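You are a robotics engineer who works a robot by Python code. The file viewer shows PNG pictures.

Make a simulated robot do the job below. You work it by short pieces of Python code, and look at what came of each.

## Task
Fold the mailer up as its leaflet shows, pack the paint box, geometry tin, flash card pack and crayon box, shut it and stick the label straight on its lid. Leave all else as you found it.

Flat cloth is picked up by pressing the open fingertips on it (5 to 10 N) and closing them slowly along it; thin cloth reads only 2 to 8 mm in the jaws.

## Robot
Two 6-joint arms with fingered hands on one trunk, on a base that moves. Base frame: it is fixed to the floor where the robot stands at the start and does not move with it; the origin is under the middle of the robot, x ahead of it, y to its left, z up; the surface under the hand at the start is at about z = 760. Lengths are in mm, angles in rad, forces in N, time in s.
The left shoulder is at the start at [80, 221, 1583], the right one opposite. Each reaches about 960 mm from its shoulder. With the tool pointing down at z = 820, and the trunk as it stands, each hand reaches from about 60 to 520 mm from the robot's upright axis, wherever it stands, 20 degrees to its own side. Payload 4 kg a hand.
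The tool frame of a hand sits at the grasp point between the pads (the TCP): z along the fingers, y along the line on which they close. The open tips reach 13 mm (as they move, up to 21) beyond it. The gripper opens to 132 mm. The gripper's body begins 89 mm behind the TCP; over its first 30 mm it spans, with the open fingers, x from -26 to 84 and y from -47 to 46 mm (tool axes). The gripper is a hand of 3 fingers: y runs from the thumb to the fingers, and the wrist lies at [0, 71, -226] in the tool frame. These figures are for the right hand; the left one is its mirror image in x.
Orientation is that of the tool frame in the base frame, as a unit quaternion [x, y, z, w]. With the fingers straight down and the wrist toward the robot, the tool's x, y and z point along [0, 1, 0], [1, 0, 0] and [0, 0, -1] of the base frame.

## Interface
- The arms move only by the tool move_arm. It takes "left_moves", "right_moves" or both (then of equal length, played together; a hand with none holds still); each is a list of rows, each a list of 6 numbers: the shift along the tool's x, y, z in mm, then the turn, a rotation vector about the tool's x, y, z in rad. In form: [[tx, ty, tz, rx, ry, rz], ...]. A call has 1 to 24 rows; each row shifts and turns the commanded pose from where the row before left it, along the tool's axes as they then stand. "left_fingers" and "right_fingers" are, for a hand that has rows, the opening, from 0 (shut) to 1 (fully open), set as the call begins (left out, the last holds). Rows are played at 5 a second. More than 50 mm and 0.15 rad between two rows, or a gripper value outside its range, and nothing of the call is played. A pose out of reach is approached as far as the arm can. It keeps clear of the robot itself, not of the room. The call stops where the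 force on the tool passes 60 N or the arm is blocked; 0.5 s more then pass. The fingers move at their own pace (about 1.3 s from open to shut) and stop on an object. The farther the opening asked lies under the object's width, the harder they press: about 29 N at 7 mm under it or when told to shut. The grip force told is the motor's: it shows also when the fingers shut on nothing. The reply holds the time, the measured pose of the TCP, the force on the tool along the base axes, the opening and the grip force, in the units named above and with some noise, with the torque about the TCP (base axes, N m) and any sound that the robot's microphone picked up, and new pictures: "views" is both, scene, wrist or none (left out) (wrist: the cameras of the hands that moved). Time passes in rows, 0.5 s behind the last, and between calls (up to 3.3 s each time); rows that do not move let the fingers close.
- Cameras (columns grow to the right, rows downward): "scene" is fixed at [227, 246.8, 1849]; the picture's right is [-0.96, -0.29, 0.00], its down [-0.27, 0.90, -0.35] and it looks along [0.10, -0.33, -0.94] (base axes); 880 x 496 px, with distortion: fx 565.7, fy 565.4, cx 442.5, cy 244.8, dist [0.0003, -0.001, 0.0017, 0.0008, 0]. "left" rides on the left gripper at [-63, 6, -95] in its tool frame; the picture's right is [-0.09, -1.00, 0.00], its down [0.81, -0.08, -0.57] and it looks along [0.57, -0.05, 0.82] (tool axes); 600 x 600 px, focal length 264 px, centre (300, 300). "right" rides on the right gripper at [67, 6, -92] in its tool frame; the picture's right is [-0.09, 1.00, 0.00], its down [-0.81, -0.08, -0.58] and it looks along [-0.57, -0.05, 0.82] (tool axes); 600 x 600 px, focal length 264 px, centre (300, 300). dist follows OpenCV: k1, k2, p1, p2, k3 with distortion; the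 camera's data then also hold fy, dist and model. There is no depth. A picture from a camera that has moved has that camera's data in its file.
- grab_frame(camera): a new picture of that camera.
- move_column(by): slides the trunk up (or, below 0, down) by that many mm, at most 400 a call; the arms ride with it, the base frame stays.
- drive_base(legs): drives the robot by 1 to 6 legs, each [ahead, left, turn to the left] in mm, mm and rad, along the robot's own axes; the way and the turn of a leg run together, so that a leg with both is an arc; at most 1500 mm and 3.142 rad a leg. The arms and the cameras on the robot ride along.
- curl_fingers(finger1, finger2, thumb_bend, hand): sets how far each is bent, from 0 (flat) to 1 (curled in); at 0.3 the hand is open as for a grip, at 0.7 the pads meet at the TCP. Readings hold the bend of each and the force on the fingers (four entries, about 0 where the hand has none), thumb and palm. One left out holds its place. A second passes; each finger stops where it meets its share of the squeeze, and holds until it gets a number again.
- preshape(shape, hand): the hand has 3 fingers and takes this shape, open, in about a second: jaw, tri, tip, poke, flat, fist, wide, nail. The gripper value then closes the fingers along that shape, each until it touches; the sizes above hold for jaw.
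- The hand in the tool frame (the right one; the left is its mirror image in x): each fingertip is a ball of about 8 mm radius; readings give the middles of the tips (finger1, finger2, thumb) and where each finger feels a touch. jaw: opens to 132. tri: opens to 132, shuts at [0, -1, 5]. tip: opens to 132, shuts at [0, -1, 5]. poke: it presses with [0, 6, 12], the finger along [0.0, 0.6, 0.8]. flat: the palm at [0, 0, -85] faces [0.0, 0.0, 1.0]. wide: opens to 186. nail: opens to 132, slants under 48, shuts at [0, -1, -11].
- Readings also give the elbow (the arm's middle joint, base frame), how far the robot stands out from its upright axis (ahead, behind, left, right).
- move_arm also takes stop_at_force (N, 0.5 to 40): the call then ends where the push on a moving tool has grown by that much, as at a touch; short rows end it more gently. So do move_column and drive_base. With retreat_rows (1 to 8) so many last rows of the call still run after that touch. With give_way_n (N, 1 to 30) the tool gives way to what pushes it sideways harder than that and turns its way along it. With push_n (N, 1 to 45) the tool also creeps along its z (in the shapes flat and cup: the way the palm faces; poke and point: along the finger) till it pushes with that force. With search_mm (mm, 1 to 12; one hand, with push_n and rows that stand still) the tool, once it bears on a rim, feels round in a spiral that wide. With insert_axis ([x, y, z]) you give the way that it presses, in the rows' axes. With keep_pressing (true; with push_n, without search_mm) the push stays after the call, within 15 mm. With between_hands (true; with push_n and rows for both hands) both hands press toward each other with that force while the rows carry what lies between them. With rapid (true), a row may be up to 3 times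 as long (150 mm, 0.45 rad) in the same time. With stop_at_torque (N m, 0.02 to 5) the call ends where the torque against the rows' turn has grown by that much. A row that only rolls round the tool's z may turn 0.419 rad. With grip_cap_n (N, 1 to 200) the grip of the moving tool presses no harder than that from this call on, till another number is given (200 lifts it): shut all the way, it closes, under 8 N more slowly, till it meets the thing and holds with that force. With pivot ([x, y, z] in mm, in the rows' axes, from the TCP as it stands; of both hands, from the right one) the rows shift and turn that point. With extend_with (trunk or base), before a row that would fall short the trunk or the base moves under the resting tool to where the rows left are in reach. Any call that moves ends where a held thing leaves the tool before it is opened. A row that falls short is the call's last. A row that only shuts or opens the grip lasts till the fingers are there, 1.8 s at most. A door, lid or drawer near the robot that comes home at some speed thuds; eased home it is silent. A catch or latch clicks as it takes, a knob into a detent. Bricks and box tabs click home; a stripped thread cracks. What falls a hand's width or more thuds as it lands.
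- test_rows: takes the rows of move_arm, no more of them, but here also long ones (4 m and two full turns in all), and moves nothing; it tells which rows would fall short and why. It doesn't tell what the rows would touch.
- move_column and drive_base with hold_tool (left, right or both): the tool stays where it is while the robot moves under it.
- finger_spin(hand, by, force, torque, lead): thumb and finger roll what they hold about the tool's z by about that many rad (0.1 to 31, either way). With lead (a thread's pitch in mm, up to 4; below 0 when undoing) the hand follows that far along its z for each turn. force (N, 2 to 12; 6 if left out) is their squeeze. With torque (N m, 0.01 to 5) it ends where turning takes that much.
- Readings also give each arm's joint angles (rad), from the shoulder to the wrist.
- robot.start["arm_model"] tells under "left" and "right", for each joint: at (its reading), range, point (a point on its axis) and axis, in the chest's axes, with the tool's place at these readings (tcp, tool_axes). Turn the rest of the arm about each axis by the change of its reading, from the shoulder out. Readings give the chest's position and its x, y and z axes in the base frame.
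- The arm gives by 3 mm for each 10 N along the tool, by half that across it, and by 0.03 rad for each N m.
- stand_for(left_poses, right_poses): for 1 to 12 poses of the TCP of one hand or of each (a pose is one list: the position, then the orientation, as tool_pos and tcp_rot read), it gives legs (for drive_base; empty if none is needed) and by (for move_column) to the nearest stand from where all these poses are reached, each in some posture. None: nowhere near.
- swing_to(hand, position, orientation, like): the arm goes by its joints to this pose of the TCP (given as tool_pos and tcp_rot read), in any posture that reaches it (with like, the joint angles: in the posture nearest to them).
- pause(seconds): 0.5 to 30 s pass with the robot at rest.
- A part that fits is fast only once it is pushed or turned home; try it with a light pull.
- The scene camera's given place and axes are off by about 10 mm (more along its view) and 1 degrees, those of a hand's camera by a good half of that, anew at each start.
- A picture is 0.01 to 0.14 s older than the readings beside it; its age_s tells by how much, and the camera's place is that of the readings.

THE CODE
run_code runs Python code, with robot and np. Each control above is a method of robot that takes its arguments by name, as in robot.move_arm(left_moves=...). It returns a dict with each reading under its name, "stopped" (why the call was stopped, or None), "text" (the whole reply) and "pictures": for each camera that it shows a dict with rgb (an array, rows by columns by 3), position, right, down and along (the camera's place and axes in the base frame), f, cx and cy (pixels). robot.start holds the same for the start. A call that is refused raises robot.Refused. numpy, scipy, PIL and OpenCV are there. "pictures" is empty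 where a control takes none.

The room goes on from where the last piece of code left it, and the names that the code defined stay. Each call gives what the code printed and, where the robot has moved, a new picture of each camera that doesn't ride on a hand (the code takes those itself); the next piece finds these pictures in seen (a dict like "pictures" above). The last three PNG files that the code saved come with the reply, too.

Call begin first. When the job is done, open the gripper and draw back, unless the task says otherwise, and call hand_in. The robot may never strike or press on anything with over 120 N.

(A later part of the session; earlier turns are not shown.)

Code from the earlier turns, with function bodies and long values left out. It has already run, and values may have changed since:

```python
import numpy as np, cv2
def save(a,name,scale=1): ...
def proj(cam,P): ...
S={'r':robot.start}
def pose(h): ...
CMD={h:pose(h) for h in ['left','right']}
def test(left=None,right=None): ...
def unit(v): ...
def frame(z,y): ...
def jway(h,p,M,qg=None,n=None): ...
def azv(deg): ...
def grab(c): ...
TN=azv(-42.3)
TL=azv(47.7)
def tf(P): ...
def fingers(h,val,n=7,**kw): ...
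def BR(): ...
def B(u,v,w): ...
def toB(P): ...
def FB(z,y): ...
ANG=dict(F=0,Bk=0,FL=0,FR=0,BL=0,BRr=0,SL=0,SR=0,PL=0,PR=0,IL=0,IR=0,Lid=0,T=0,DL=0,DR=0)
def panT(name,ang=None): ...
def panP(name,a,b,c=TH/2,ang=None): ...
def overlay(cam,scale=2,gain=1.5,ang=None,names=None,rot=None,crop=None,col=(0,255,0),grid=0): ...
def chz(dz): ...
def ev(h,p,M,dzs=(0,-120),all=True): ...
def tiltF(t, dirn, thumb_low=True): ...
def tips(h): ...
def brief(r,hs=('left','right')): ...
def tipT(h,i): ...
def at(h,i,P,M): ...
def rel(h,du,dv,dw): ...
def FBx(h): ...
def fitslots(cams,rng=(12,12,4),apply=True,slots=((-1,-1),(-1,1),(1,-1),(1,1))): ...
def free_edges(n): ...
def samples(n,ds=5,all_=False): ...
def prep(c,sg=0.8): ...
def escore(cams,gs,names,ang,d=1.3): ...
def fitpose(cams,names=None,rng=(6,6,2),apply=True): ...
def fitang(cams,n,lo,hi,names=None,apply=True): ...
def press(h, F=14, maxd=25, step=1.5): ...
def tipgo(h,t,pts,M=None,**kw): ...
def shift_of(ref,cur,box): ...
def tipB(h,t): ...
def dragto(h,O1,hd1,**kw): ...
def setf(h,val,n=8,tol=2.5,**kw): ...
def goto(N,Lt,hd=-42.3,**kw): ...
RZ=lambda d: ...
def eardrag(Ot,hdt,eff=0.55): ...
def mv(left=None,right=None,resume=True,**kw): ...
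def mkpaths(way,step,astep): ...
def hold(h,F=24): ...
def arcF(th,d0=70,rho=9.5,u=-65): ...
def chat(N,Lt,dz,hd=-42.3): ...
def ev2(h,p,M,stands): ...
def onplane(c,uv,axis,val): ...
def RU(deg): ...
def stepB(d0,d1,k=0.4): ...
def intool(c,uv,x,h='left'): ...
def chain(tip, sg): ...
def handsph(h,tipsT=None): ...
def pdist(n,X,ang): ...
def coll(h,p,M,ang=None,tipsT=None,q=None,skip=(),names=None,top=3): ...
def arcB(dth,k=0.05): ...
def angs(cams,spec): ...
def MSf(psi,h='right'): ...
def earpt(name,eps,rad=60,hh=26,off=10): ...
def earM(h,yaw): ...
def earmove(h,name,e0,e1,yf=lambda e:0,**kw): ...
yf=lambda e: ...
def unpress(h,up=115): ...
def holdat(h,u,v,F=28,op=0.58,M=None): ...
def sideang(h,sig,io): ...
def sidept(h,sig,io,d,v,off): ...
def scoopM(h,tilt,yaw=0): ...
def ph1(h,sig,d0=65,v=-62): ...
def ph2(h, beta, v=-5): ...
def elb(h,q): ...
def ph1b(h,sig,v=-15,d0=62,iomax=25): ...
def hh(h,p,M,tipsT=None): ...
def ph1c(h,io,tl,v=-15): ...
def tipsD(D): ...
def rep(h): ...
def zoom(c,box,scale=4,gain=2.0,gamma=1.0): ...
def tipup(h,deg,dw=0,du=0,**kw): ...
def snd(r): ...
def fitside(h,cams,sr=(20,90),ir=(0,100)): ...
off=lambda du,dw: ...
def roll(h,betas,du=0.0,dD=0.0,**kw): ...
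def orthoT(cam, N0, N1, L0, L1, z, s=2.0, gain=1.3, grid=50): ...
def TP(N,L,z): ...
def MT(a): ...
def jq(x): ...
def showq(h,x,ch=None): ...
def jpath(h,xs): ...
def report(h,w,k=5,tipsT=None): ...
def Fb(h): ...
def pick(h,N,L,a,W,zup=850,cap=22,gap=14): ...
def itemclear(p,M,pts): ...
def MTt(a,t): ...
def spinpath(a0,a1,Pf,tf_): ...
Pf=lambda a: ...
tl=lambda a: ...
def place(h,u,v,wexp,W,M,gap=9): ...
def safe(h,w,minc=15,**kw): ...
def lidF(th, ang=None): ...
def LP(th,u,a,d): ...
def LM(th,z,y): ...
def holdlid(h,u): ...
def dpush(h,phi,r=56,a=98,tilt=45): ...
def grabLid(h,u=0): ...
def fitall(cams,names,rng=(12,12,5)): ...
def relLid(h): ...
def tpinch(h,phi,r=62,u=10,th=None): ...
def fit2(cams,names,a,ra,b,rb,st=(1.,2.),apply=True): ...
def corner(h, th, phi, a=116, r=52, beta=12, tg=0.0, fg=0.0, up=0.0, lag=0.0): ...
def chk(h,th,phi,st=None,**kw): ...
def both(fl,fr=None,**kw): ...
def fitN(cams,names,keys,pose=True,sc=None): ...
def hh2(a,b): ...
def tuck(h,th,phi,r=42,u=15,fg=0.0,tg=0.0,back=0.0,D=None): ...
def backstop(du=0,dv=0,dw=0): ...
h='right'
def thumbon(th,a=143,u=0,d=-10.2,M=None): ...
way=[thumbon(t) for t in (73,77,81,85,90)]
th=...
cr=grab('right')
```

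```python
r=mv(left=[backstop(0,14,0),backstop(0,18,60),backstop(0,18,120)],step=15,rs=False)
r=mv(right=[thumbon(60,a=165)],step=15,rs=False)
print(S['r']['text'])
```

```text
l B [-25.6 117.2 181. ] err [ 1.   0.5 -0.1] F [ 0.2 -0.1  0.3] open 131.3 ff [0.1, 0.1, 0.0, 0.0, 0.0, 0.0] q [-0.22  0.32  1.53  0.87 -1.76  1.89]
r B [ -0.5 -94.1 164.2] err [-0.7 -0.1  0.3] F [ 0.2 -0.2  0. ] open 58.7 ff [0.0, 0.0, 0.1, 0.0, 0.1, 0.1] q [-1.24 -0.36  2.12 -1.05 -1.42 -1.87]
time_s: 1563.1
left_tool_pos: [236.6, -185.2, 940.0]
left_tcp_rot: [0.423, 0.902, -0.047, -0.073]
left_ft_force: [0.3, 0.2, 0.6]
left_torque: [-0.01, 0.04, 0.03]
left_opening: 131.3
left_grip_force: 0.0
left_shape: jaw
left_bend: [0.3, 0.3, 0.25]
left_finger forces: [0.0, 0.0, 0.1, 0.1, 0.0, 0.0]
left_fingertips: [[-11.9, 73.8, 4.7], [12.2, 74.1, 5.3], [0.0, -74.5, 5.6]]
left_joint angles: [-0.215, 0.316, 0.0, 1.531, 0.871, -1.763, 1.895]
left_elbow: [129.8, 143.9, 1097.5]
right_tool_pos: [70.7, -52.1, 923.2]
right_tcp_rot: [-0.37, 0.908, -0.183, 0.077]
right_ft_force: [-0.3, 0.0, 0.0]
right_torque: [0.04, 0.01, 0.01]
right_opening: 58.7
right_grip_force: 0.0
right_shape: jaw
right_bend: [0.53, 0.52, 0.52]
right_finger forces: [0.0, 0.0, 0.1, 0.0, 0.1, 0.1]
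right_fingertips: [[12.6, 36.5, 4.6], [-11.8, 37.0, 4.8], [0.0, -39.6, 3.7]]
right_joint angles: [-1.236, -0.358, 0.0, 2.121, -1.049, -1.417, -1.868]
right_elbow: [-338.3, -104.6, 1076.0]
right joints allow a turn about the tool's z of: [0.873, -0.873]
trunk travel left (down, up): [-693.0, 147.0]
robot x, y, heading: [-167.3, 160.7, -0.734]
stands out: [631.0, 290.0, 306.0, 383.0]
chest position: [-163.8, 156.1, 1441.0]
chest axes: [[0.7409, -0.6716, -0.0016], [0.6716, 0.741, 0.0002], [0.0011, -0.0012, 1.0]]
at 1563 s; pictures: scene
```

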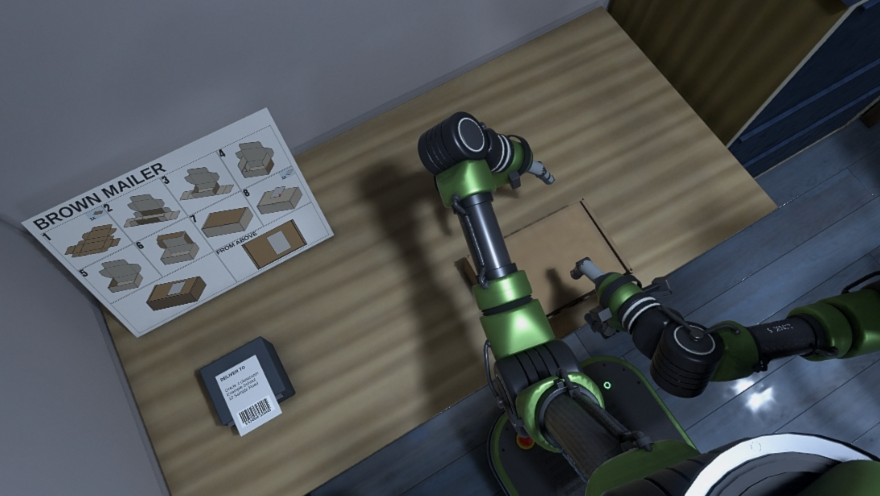

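```python
def MP(pitch,yaw=0):  # tool z ahead (yaw deg left of TN), pitched down; y up
    a=azv(-42.3+yaw); p=np.radians(pitch)
    return frame(a*np.cos(p)+np.array([0,0,-np.sin(p)]),np.array([0,0,1.]))
for pitch in (0,15,30,45):
    print('pitch',pitch)
    ev2('left',TP(210,579,838),MP(pitch),[(-232,6,-143),(-300,150,-143),(-350,180,-250)])
    ev2('left',B(10,-45,105),MP(pitch,-3),[(-232,6,-143),(-350,-100,-143),(-400,-100,-250)])
```

```text
pitch 0
left [-576.   -3.   79.] (-232, 6, -143) [([1.2, 0.1, 1.08, 0.97, -1.05, -1.65], 25, [106.0, 291.0])]
left [-576.   -3.   79.] (-300, 150, -143) [([0.79, -0.14, 1.34, 0.92, -0.75, -1.34], 25, [69.0, 211.0])]
left [-576.   -3.   79.] (-350, 180, -250) [([0.61, -0.17, 1.71, 0.61, -0.86, -0.85], 25, [55.0, 205.0])]
left [ 10. -45. 105.] (-232, 6, -143) [([-1.28, -0.33, 1.59, -0.93, -1.12, 1.6], 51, [53.0, 303.0])]
left [ 10. -45. 105.] (-350, -100, -143) [([-0.55, -0.36, 1.62, -0.74, -0.58, 0.99], 51, [-6.0, 272.0])]
left [ 10. -45. 105.] (-400, -100, -250) [([-0.45, -0.33, 1.91, -0.43, -0.8, 0.57], 51, [2.0, 257.0])]
pitch 15
left [-576.   -3.   79.] (-232, 6, -143) [([1.13, 0.06, 1.31, 0.6, -1.16, -1.32], 53, [104.0, 276.0])]
left [-576.   -3.   79.] (-300, 150, -143) [([0.73, -0.15, 1.53, 0.48, -0.96, -0.93], 53, [65.0, 209.0])]
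left [-576.   -3.   79.] (-350, 180, -250) [([0.56, -0.13, 1.83, 0.34, -1.19, -0.61], 53, [70.0, 215.0])]
left [ 10. -45. 105.] (-232, 6, -143) [([-1.18, -0.36, 1.78, -0.59, -1.2, 1.28], 79, [42.0, 308.0])]
left [ 10. -45. 105.] (-350, -100, -143) [([-0.5, -0.36, 1.78, -0.32, -0.89, 0.58], 79, [-6.0, 266.0])]
left [ 10. -45. 105.] (-400, -100, -250) [([-0.42, -0.26, 2.02, -0.22, -1.19, 0.38], 79, [23.0, 245.0])]
pitch 30
left [-576.   -3.   79.] (-232, 6, -143) [([1.05, 0.08, 1.43, 0.31, -1.34, -1.09], 80, [112.0, 280.0])]
left [-576.   -3.   79.] (-300, 150, -143) [([0.65, -0.09, 1.62, 0.22, -1.25, -0.69], 80, [80.0, 222.0])]
left [-576.   -3.   79.] (-350, 180, -250) [([0.51, -0.03, 1.86, 0.17, -1.53, -0.49], 80, [103.0, 234.0])]
left [ 10. -45. 105.] (-232, 6, -143) [([-1.04, -0.33, 1.9, -0.29, -1.39, 1.02], 106, [35.0, 293.0])]
left [ 10. -45. 105.] (-350, -100, -143) [([-0.44, -0.28, 1.87, -0.13, -1.26, 0.41], 106, [16.0, 249.0])]
left [ 10. -45. 105.] (-400, -100, -250) [([-0.37, -0.14, 2.05, -0.11, -1.58, 0.3], 106, [64.0, 226.0])]
pitch 45
left [-576.   -3.   79.] (-232, 6, -143) [([0.95, 0.15, 1.45, 0.07, -1.55, -0.95], 103, [132.0, 295.0])]
left [-576.   -3.   79.] (-300, 150, -143) [([0.57, 0.01, 1.62, 0.05, -1.55, -0.57], 103, [112.0, 242.0])]
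left [-576.   -3.   79.] (-350, 180, -250) [([0.45, 0.11, 1.81, 0.04, -1.84, -0.43], 103, [149.0, 255.0])]
left [ 10. -45. 105.] (-232, 6, -143) [([-0.89, -0.25, 1.94, -0.06, -1.64, 0.84], 129, [43.0, 264.0])]
left [ 10. -45. 105.] (-350, -100, -143) [([-0.38, -0.16, 1.86, -0.03, -1.62, 0.32], 129, [57.0, 229.0])]
left [ 10. -45. 105.] (-400, -100, -250) [([-0.33, 0.01, 2.0, -0.02, -1.93, 0.27], 129, [119.0, 206.0])]
at 1563 s; pictures: none, as the robot has not moved
```

```python
r=safe('right',[(B(60,-60,230),CMD['right'][1]),(B(170,-40,230),FB([0,0.15,-1],[0,-1,0]))]); brief(r)
w=jway('left',TP(260,400,960),MP(30,10),qg=jq([0.6,0.1,1.5,0.2,-1.3,-0.6]))
report('left',w,3)
```

```text
safe (76, 'F', 'f2_9') 228 table4 q [-0.31 -0.48  2.49 -0.29 -1.21 -2.79]
l B [-25.4 117.2 181. ] err [ 1.2  0.5 -0.1] F [0.1 0.4 0.3] open 131.3 ff [0.1, 0.1, 0.0, 0.1, 0.0, 0.0] q [-0.22  0.32  1.53  0.87 -1.76  1.89]
r B [168.  -41.4 229.7] err [-2.  -1.4 -0.3] F [-0.4  0.1 -0.1] open 58.7 ff [0.0, 0.0, 0.1, 0.1, 0.1, 0.1] q [-0.32 -0.49  2.5  -0.3  -1.21 -2.78]
[311.  45.] 933 [(77, 'Bk', 'f2_9')] 230 table4 [221. 194.]
[339. 110.] 921 [(82, 'Bk', 'th_9')] 215 table4 [197. 211.]
[354. 176.] 918 [(77, 'Bk', 'th_9')] 205 table4 [170. 222.]
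[357. 237.] 923 [(84, 'SL', 'th_9')] 140 leaflet6 [142. 228.]
[348. 292.] 932 [(120, 'table', 'th_9')] 154 leaflet6 [114. 229.]
[328. 337.] 944 [(120, 'table', 'th_9')] 179 leaflet6 [ 87. 223.]
[298. 373.] 953 [(122, 'table', 'th_9')] 198 table4 [ 61. 213.]
[260. 400.] 960 [(126, 'table', 'th_9')] 202 table4 [ 38. 197.]
[260. 400.] 960 [(126, 'table', 'th_9')] 202 table4 [ 38. 197.]
at 1565 s; pictures: scene
```

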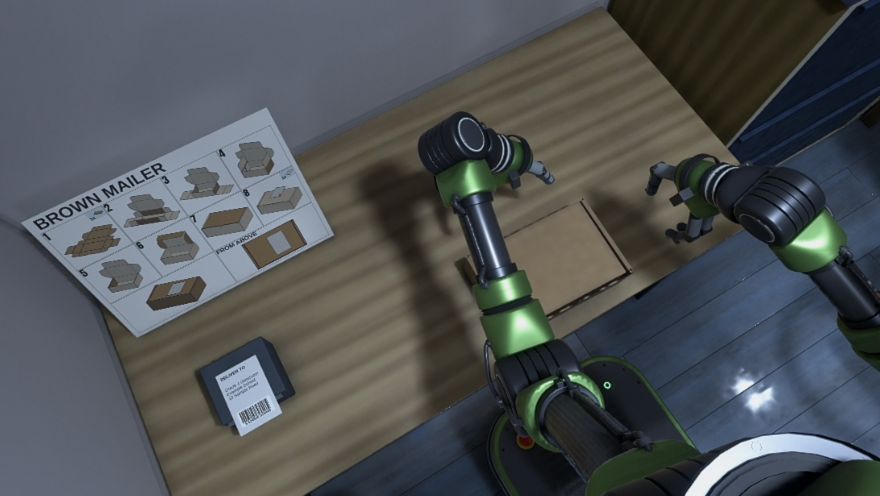

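```python
r=safe('left',w,minc=40); brief(r)
r=safe('left',[(TP(340,345,900),MP(25,-10))],minc=40,still=2); brief(r)
cl=grab('left'); cs=grab('scene'); save(cl['rgb'],'l.png')
```

```text
safe (75, 'Bk', 'th_9') 140 leaflet6 q [ 0.52 -0.22  2.1   0.12 -1.55 -0.34]
l B [-399.7   57.3  201.5] err [0.7 0.7 0.5] F [-0.1 -0.1  0. ] open 131.3 ff [0.0, 0.1, 0.1, 0.0, 0.0, 0.0] q [ 0.53 -0.22  2.11  0.12 -1.56 -0.34]
r B [167.6 -41.5 229.7] err [-2.4 -1.5 -0.3] F [0.4 1.  0.2] open 58.7 ff [0.0, 0.0, 0.0, 0.1, 0.1, 0.0] q [-0.32 -0.49  2.49 -0.3  -1.21 -2.77]
safe (63, 'table', 'th_9') 133 table4 q [ 0.44 -0.08  1.75  0.25 -1.31 -0.63]
l B [-348.7  139.4  139.5] err [ 1.2 -0.1 -1.5] F [-0.6 -0.1  0.3] open 131.3 ff [0.0, 0.0, 0.0, 0.0, 0.0, 0.0] q [ 0.44 -0.09  1.75  0.26 -1.32 -0.64]
r B [168.2 -41.  229. ] err [-1.8 -1.  -1. ] F [ 0.5  0.5 -0.9] open 58.7 ff [0.0, 0.1, 0.0, 0.0, 0.0, 0.0] q [-0.32 -0.49  2.49 -0.3  -1.21 -2.78]
at 1572 s; pictures: scene, l.png
```

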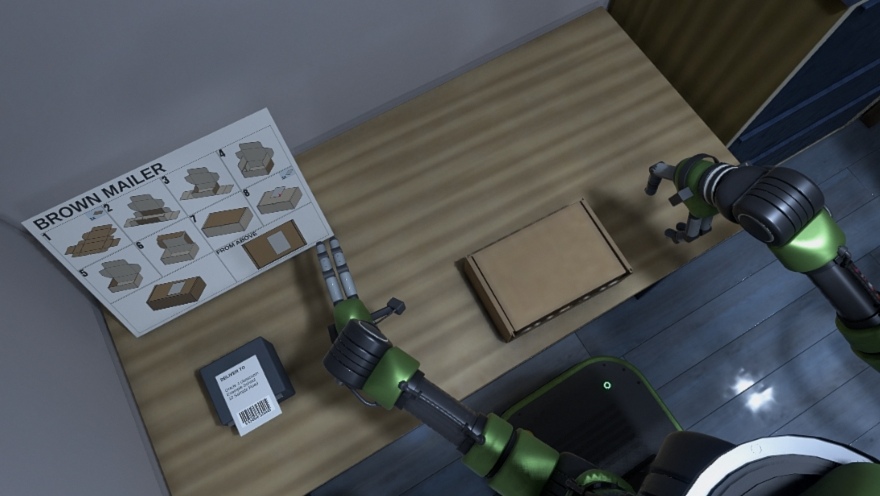

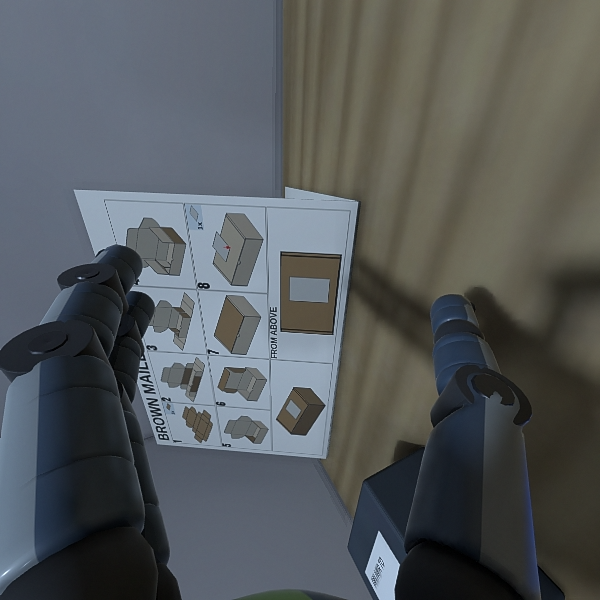

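```python
clL=cl
im=np.clip(cl['rgb']*1.5,0,255).astype(np.uint8)
z=cv2.resize(im[180:470,170:370],None,fx=5,fy=5,interpolation=cv2.INTER_CUBIC)
save(np.rot90(z,-1).copy(),'z.png')
# plane rectification
def leafrect(cam,L0,L1,h0,h1,s=4,N0=479,lean=0.28,gain=1.5):
    Ls=np.arange(L1,L0,-1/s); Hs=np.arange(h1,h0,-1/s); LL,HH=np.meshgrid(Ls,Hs)
    up=unit(np.array([0,0,1.])+lean*TN)
    P=(N0+0*LL)[...,None]*TN+LL[...,None]*TL+HH[...,None]*up+np.array([0,0,759.])
    uv=proj(cam,P.reshape(-1,3)).reshape(P.shape[0],P.shape[1],2).astype(np.float32)
    return cv2.remap(np.clip(cam['rgb']*float(gain),0,255).astype(np.uint8),uv[...,0],uv[...,1],cv2.INTER_CUBIC)
save(leafrect(cl,290,750,-10,200,s=3),'lr.png')
```

```text
at 1572 s; pictures: z.png, lr.png
```

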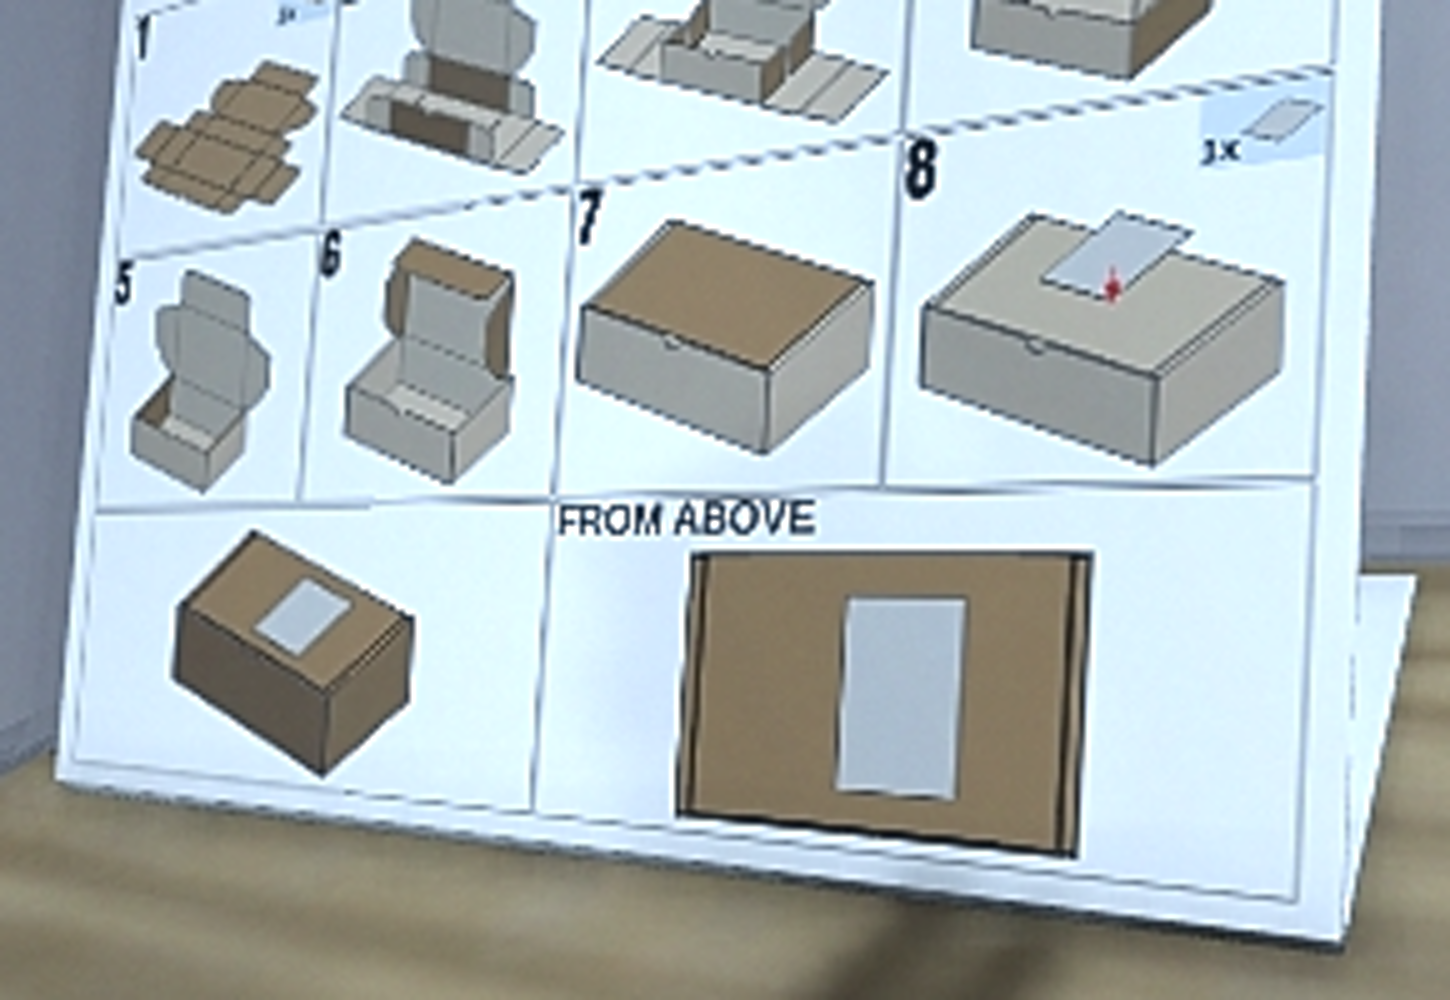

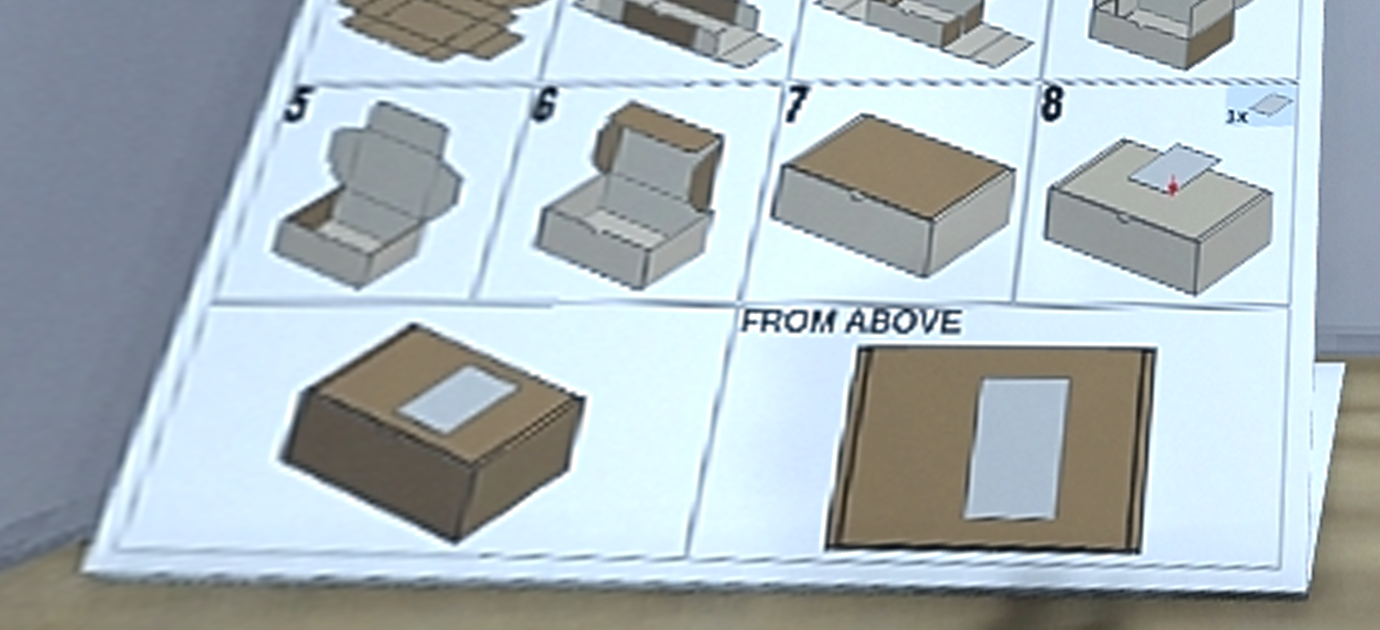

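```python
Hh=cv2.getPerspectiveTransform(np.float32([[692,551],[1094,551],[1078,857],[677,816]]),np.float32([[-129,83],[129,83],[129,-83],[-129,-83]]))
Lq=cv2.perspectiveTransform(np.float32([[[847,598],[968,598],[954,799],[836,789]]]),Hh)[0]; print(Lq.round(1),Lq.mean(0))
r=safe('left',[(TP(260,400,960),MP(30,0)),(TP(180,560,930),MP(35,0))],minc=40,still=2); brief(r)
cA=grab('left'); save(np.rot90(cA['rgb'],-1).copy(),'l.png')
save(orthoT(cA,170,380,480,680,838,s=4,grid=20),'o.png')
```

```text
[[-18.9  55.2]
 [ 57.4  56.3]
 [ 55.5 -57.5]
 [-19.3 -57.7]] [18.667948   -0.92053986]
safe (76, 'table', 'th_9') 147 table4 q [ 1.06  0.01  1.82  0.23 -1.7  -1.02]
l B [-557.4  -31.   170.9] err [-1.7  1.1 -0.1] F [ 0.1 -0.2 -0.8] open 131.3 ff [0.1, 0.0, 0.1, 0.1, 0.0, 0.0] q [ 1.07  0.01  1.82  0.23 -1.71 -1.03]
r B [167.2 -41.6 230.1] err [-2.8 -1.6  0.1] F [ 0.6  0.3 -0.9] open 58.7 ff [0.0, 0.0, 0.0, 0.1, 0.0, 0.0] q [-0.32 -0.49  2.49 -0.3  -1.21 -2.78]
at 1575 s; pictures: scene, l.png, o.png
```

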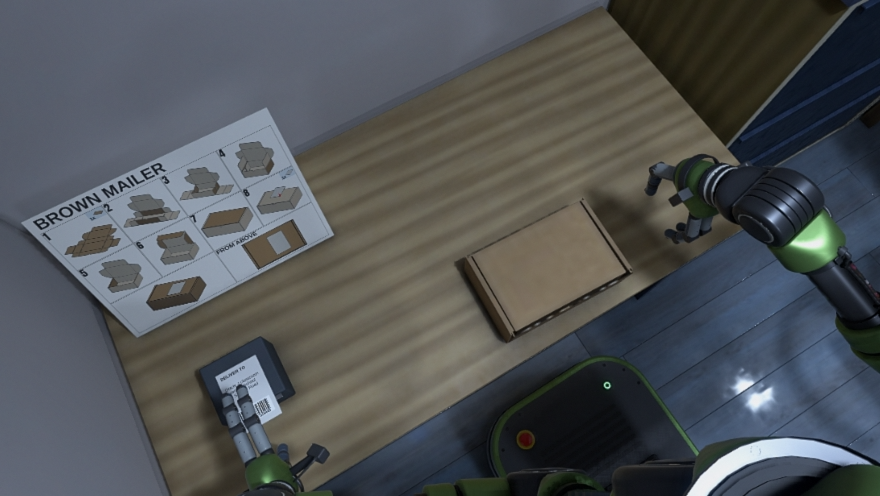

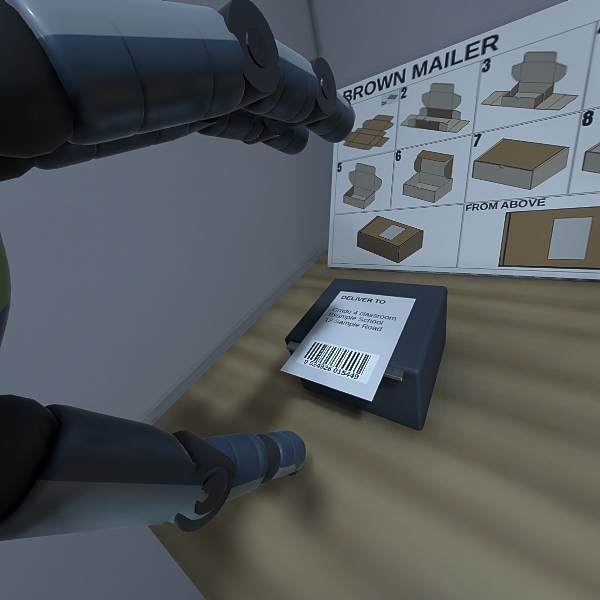

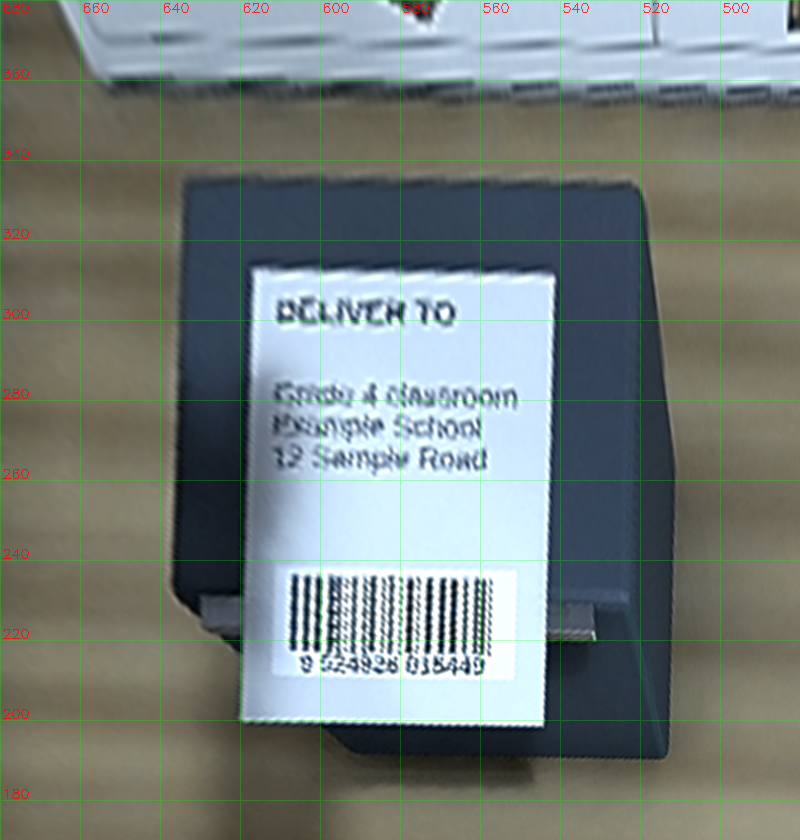

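```python
r=safe('left',[(TP(150,560,880),MP(15,0))],minc=25,still=3); brief(r)
cB=grab('left')
r=safe('left',[(TP(230,440,862),MP(8,10))],minc=12,still=3); brief(r)
cC=grab('left')
def z90(c,box,scale=4,gain=1.6):
    im=np.rot90(c['rgb'],-1)[box[1]:box[3],box[0]:box[2]].astype(float)
    return cv2.resize(np.clip(im*gain,0,255).astype(np.uint8),None,fx=scale,fy=scale,interpolation=cv2.INTER_CUBIC)
save(z90(cB,(0,0,600,600),2),'b.png'); save(z90(cC,(0,0,600,600),2),'c.png')
```

```text
safe (40, 'table', 'th_9') 95 table4 q [ 1.27 -0.08  1.59  0.6  -1.36 -1.36]
l B [-553.7  -60.8  119.7] err [ 0.3  1.3 -1.3] F [-0.1 -0.9 -0.8] open 131.3 ff [0.1, 0.0, 0.0, 0.1, 0.0, 0.1] q [ 1.28 -0.07  1.59  0.6  -1.36 -1.37]
r B [167.5 -41.7 230.1] err [-2.5 -1.7  0.1] F [-0.6  0.2  0.1] open 58.7 ff [0.0, 0.1, 0.0, 0.1, 0.0, 0.0] q [-0.32 -0.49  2.49 -0.3  -1.21 -2.78]
safe (20, 'table', 'th_9') 64 table4 q [ 0.8  -0.32  1.68  0.57 -0.82 -0.91]
l B [-438.8   24.6  100.6] err [-0.1  0.1 -2.4] F [ 0.4 -0.5  0. ] open 131.3 ff [0.2, 0.0, 0.0, 0.0, 0.1, 0.0] q [ 0.81 -0.32  1.68  0.58 -0.83 -0.92]
r B [167.7 -41.7 230. ] err [-2.3 -1.7  0. ] F [ 0.6 -0.8  0.6] open 58.7 ff [0.0, 0.0, 0.0, 0.0, 0.0, 0.0] q [-0.32 -0.49  2.49 -0.3  -1.21 -2.78]
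at 1579 s; pictures: scene, b.png, c.png
```

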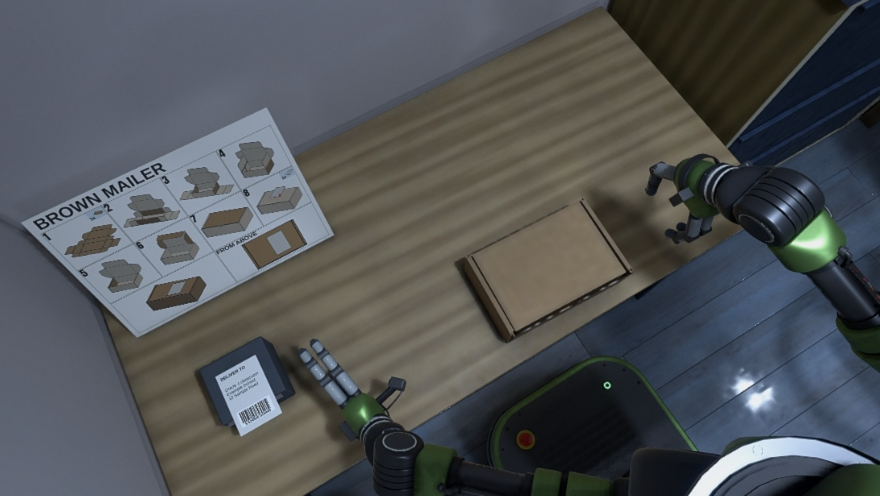

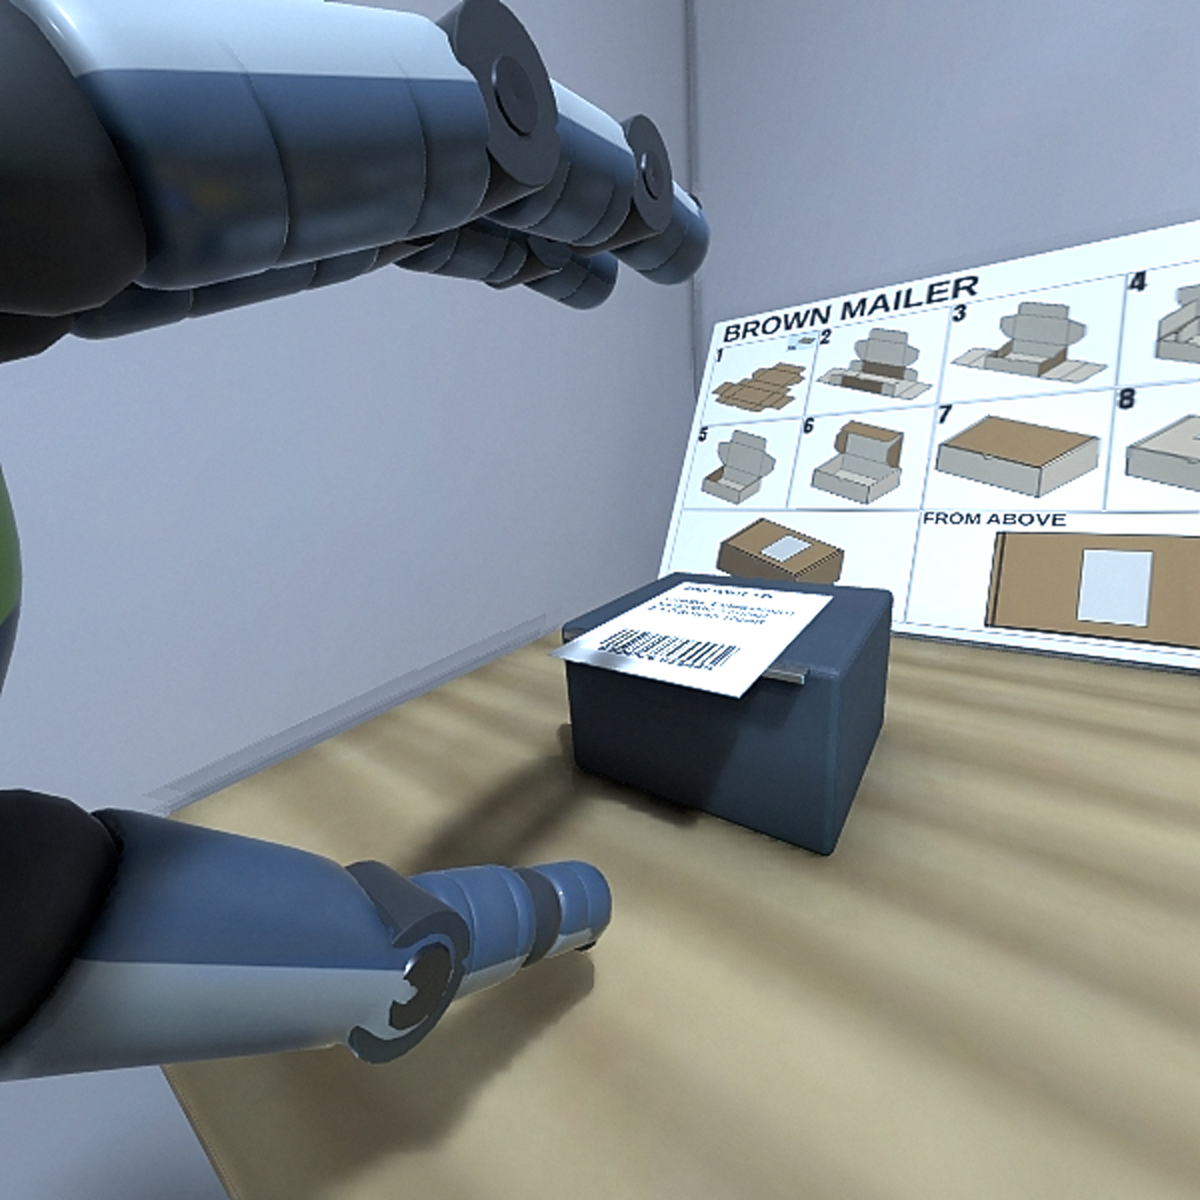

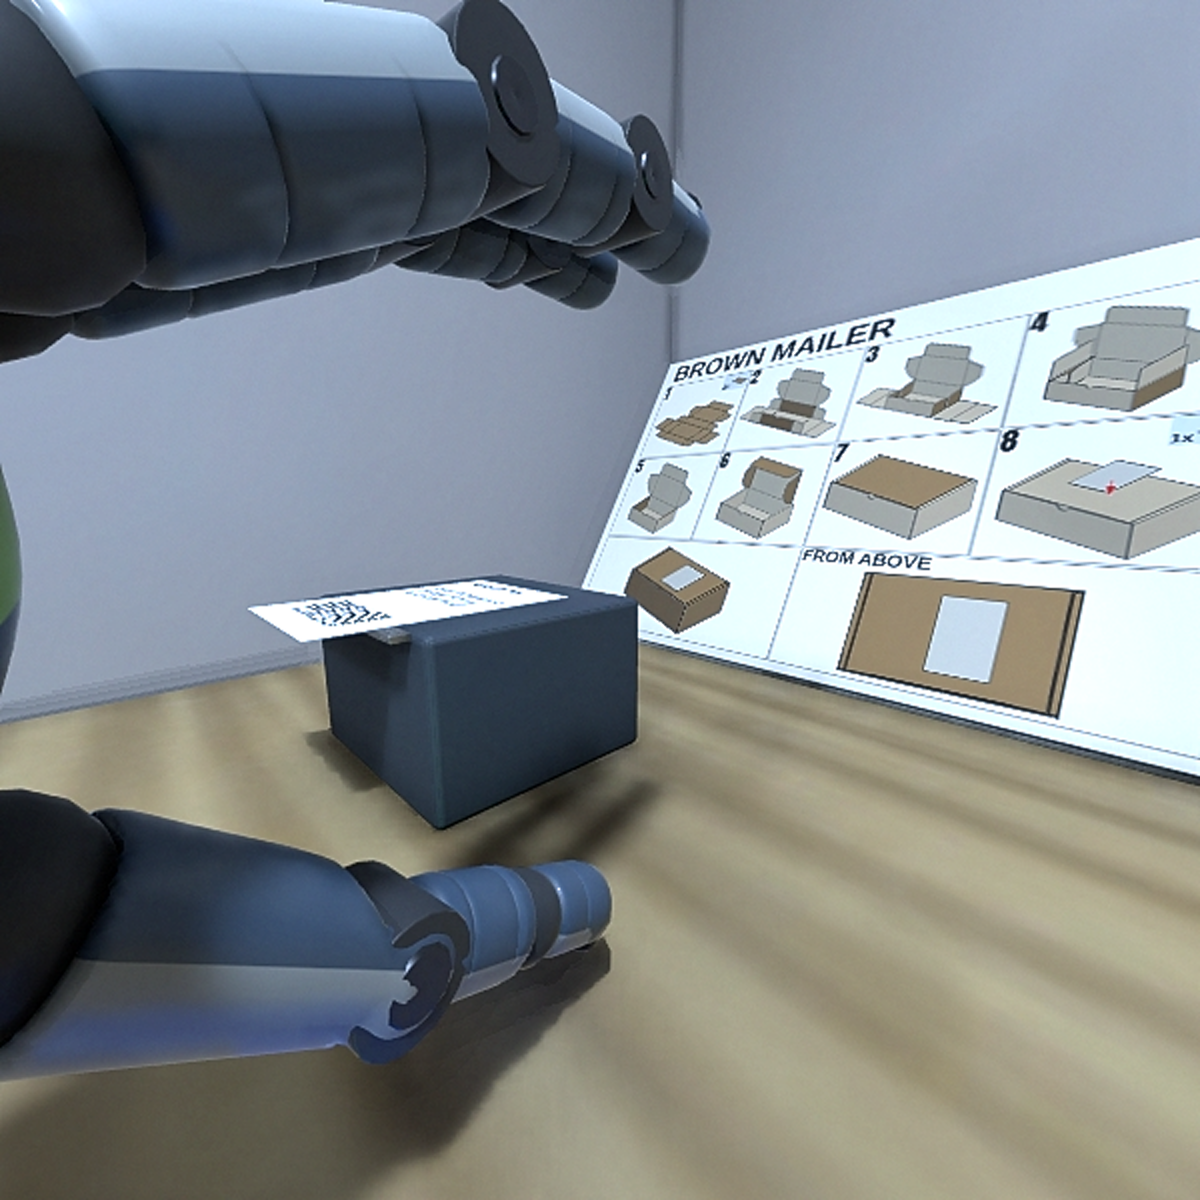

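```python
def un90(X,Y,s=1,box=(0,0)):
    x=(X+0.5)/s-0.5+box[0]; y=(Y+0.5)/s-0.5+box[1]; return np.array([y,599-x])
def tri2(obs):
    A=np.zeros((3,3)); b=np.zeros(3)
    for c,uv in obs:
        d=unit(c['along']+(uv[0]-c['cx'])/c['f']*c['right']+(uv[1]-c['cy'])/c['f']*c['down']); Pm=np.eye(3)-np.outer(d,d); A+=Pm; b+=Pm@c['position']
    P=np.linalg.solve(A,b); return P,[np.round(np.linalg.norm(proj(c,P[None])[0]-uv),1) for c,uv in obs]
def TNL(P): return np.array([P@TN,P@TL,P[2]]).round(1)
pts={'NL':[(281,371),(551,655),(247,608)],'NR':[(371,401),(739,698),(302,642)],'FL':[(339,292),(679,583),(478,581)],'FR':[(417,297),(833,595),(568,596)]}
LC={}
for k,v in pts.items():
    P,e=tri2([(cA,un90(*v[0])),(cB,un90(*v[1],2)),(cC,un90(*v[2],2))]); LC[k]=P; print(k,TNL(P),e)
P,e=tri2([(cA,un90(403,376)),(cB,un90(805,674,2)),(cC,un90(404,637,2))]); print('bar',TNL(P),e)
```

```text
NL [200.  616.4 838.4] [np.float64(2.0), np.float64(1.7), np.float64(0.8)]
NR [199.6 543.7 837.6] [np.float64(1.7), np.float64(1.6), np.float64(1.3)]
FL [313.4 618.2 836.4] [np.float64(0.9), np.float64(0.2), np.float64(0.7)]
FR [313.5 540.3 837.9] [np.float64(0.5), np.float64(0.6), np.float64(0.2)]
bar [227.4 531.2 835.8] [np.float64(2.2), np.float64(0.4), np.float64(2.2)]
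at 1579 s; pictures: none, as the robot has not moved
```

```python
h='left'
r=safe('left',[(TP(190,450,885),MP(10,5))],minc=12)
setf('left',34/132,grip_cap_n=10)
MG=MP(0,-1.2)
r=safe('left',[(TP(140,500,880),MP(8,0)),(TP(140,582,860),MP(4,-1.2)),(TP(165,582,838.3),MG)],minc=10,still=3,step=15); brief(r)
print(TNL(pose(h)[0]),S['r']['left_fingertips'])
cD=grab('left'); save(z90(cD,(0,0,600,600),2),'b.png'); save(orthoT(cD,170,340,500,660,837.8,s=5,grid=20),'o.png')
```

```text
safe (32, 'table', 'th_9') 78 table4 q [ 1.   -0.34  1.78  0.62 -1.06 -1.12]
fingers left 34.8 0.0 [0.1, 0.1, 0.1, 0.0, 0.0, 0.0]
safe (12, 'table', 'th_4') 25 table4 q [ 1.33  0.08  1.11  0.95 -1.16 -1.74]
l B [-576.9  -49.5   79.6] err [-0.  -1.2  0.3] F [-0.1 -0.6  0. ] open 34.7 ff [0.0, 0.0, 0.0, 0.0, 0.1, 0.0] q [ 1.33  0.08  1.13  0.94 -1.18 -1.74]
r B [167.2 -41.7 230.1] err [-2.8 -1.7  0.1] F [ 0.1  0.  -0.3] open 58.7 ff [0.0, 0.0, 0.0, 0.0, 0.1, 0.0] q [-0.32 -0.49  2.49 -0.3  -1.21 -2.78]
[163.8 582.1 838.6] [[-11.8, 25.1, 4.6], [11.6, 25.4, 5.2], [-0.1, -25.6, 4.2]]
at 1587 s; pictures: scene, b.png, o.png
```

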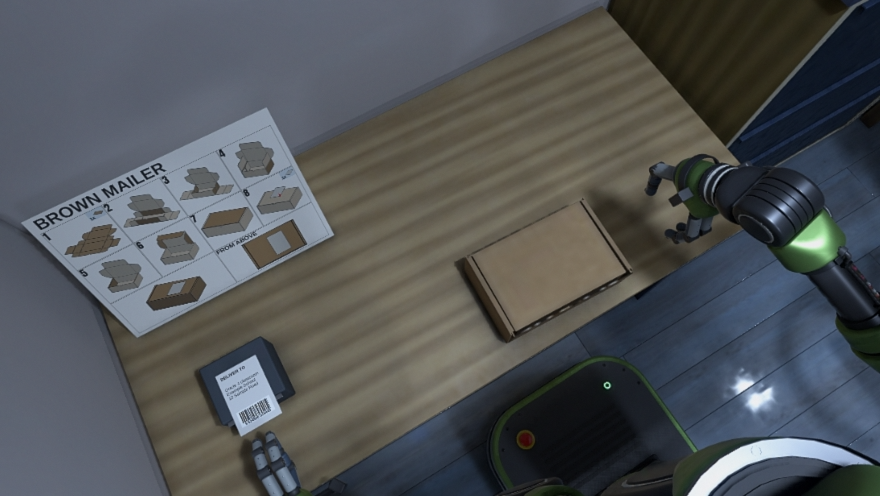

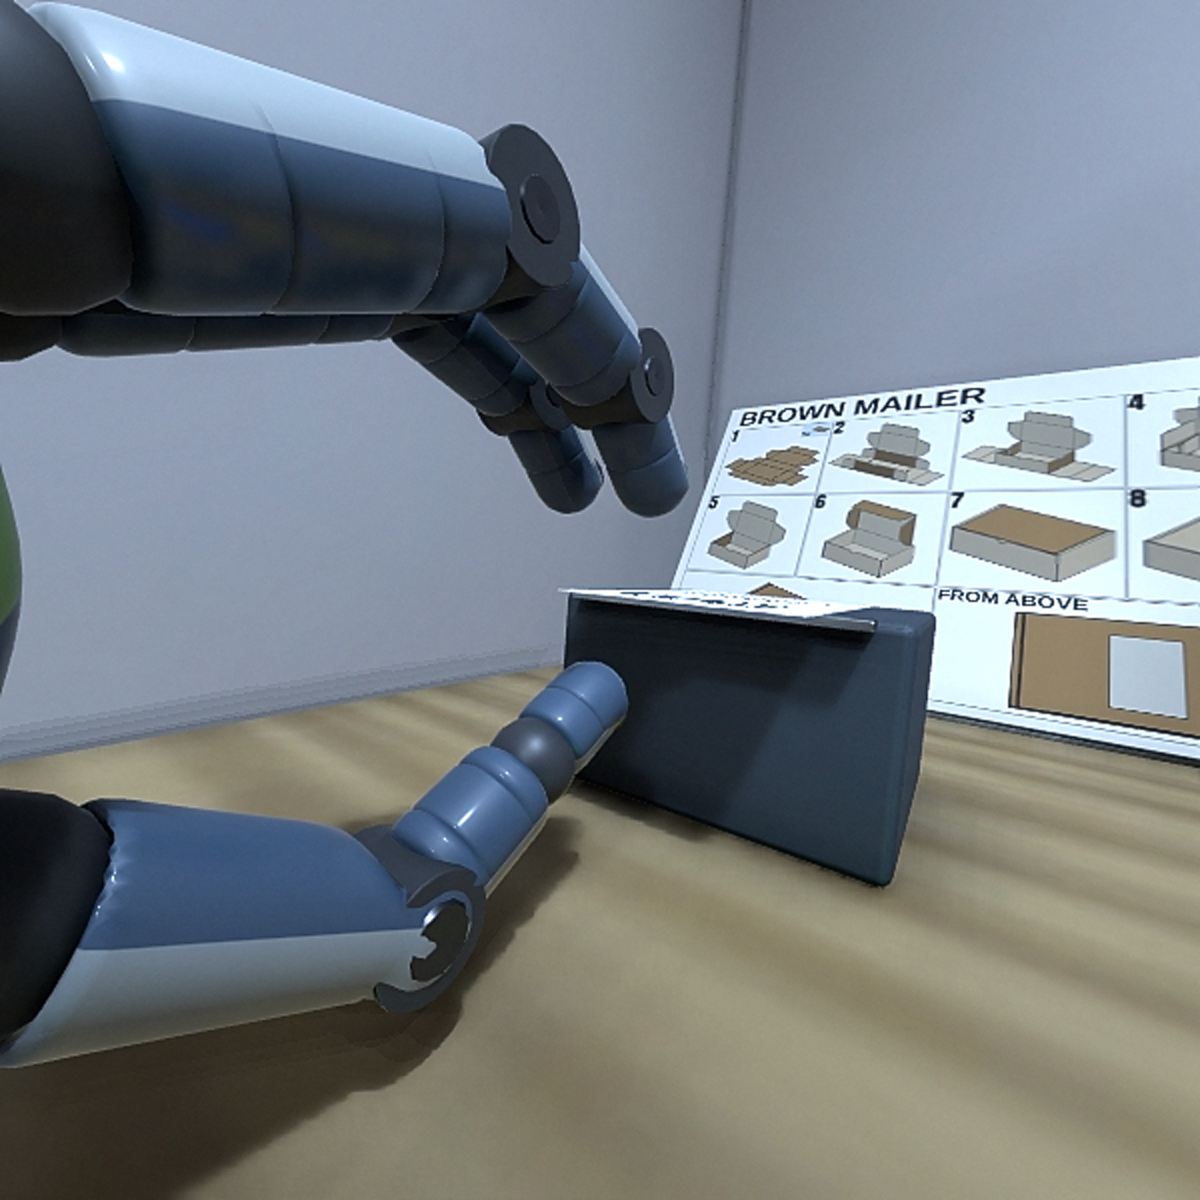

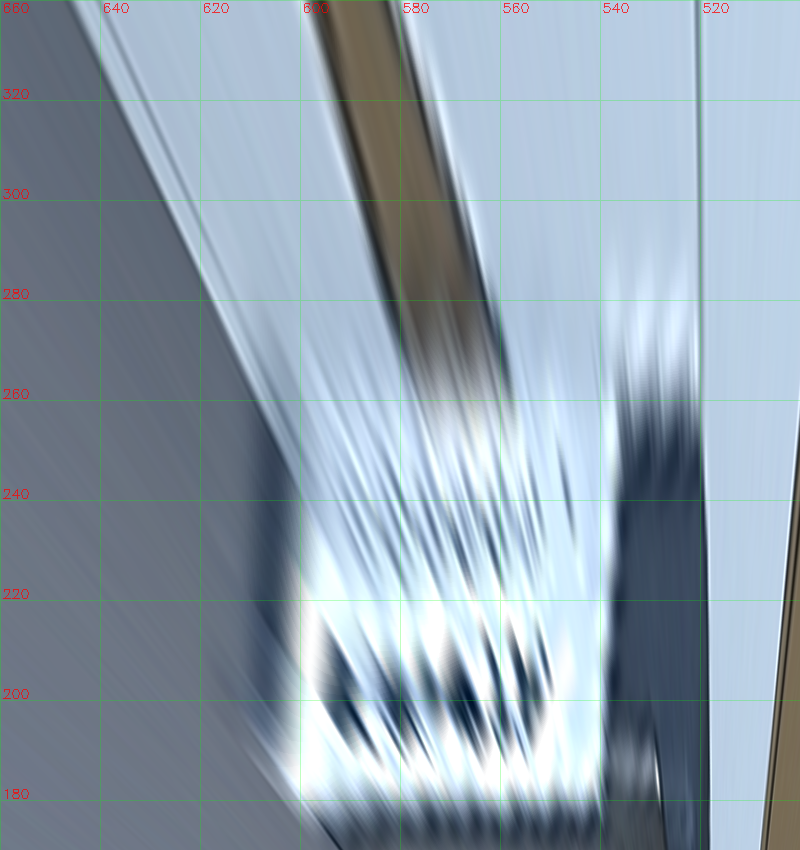

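```python
r=mv(left=[(TP(207,581.3,837.5),MG)],step=6,still=3,stop_at_force=4)
print(TNL(pose(h)[0]),S['r']['left_fingertips'])
cE=grab('left'); save(z90(cE,(150,150,550,450),3),'b.png')
cs=grab('scene'); save(zoom(cs,(170,320,330,496),5,1.5),'s.png')
```

```text
l B [-576.3   -5.1   80.2] err [2.2 1.2 1.7] F [ 0.3 -0.1 -0.9] open 34.7 ff [0.0, 0.1, 0.0, 0.1, 0.0, 0.1] q [ 1.22  0.1   1.09  0.96 -1.09 -1.68]
[208.1 579.  839.2] [[-11.8, 25.1, 4.6], [11.6, 25.4, 5.2], [-0.1, -25.6, 4.2]]
at 1589 s; pictures: scene, b.png, s.png
```

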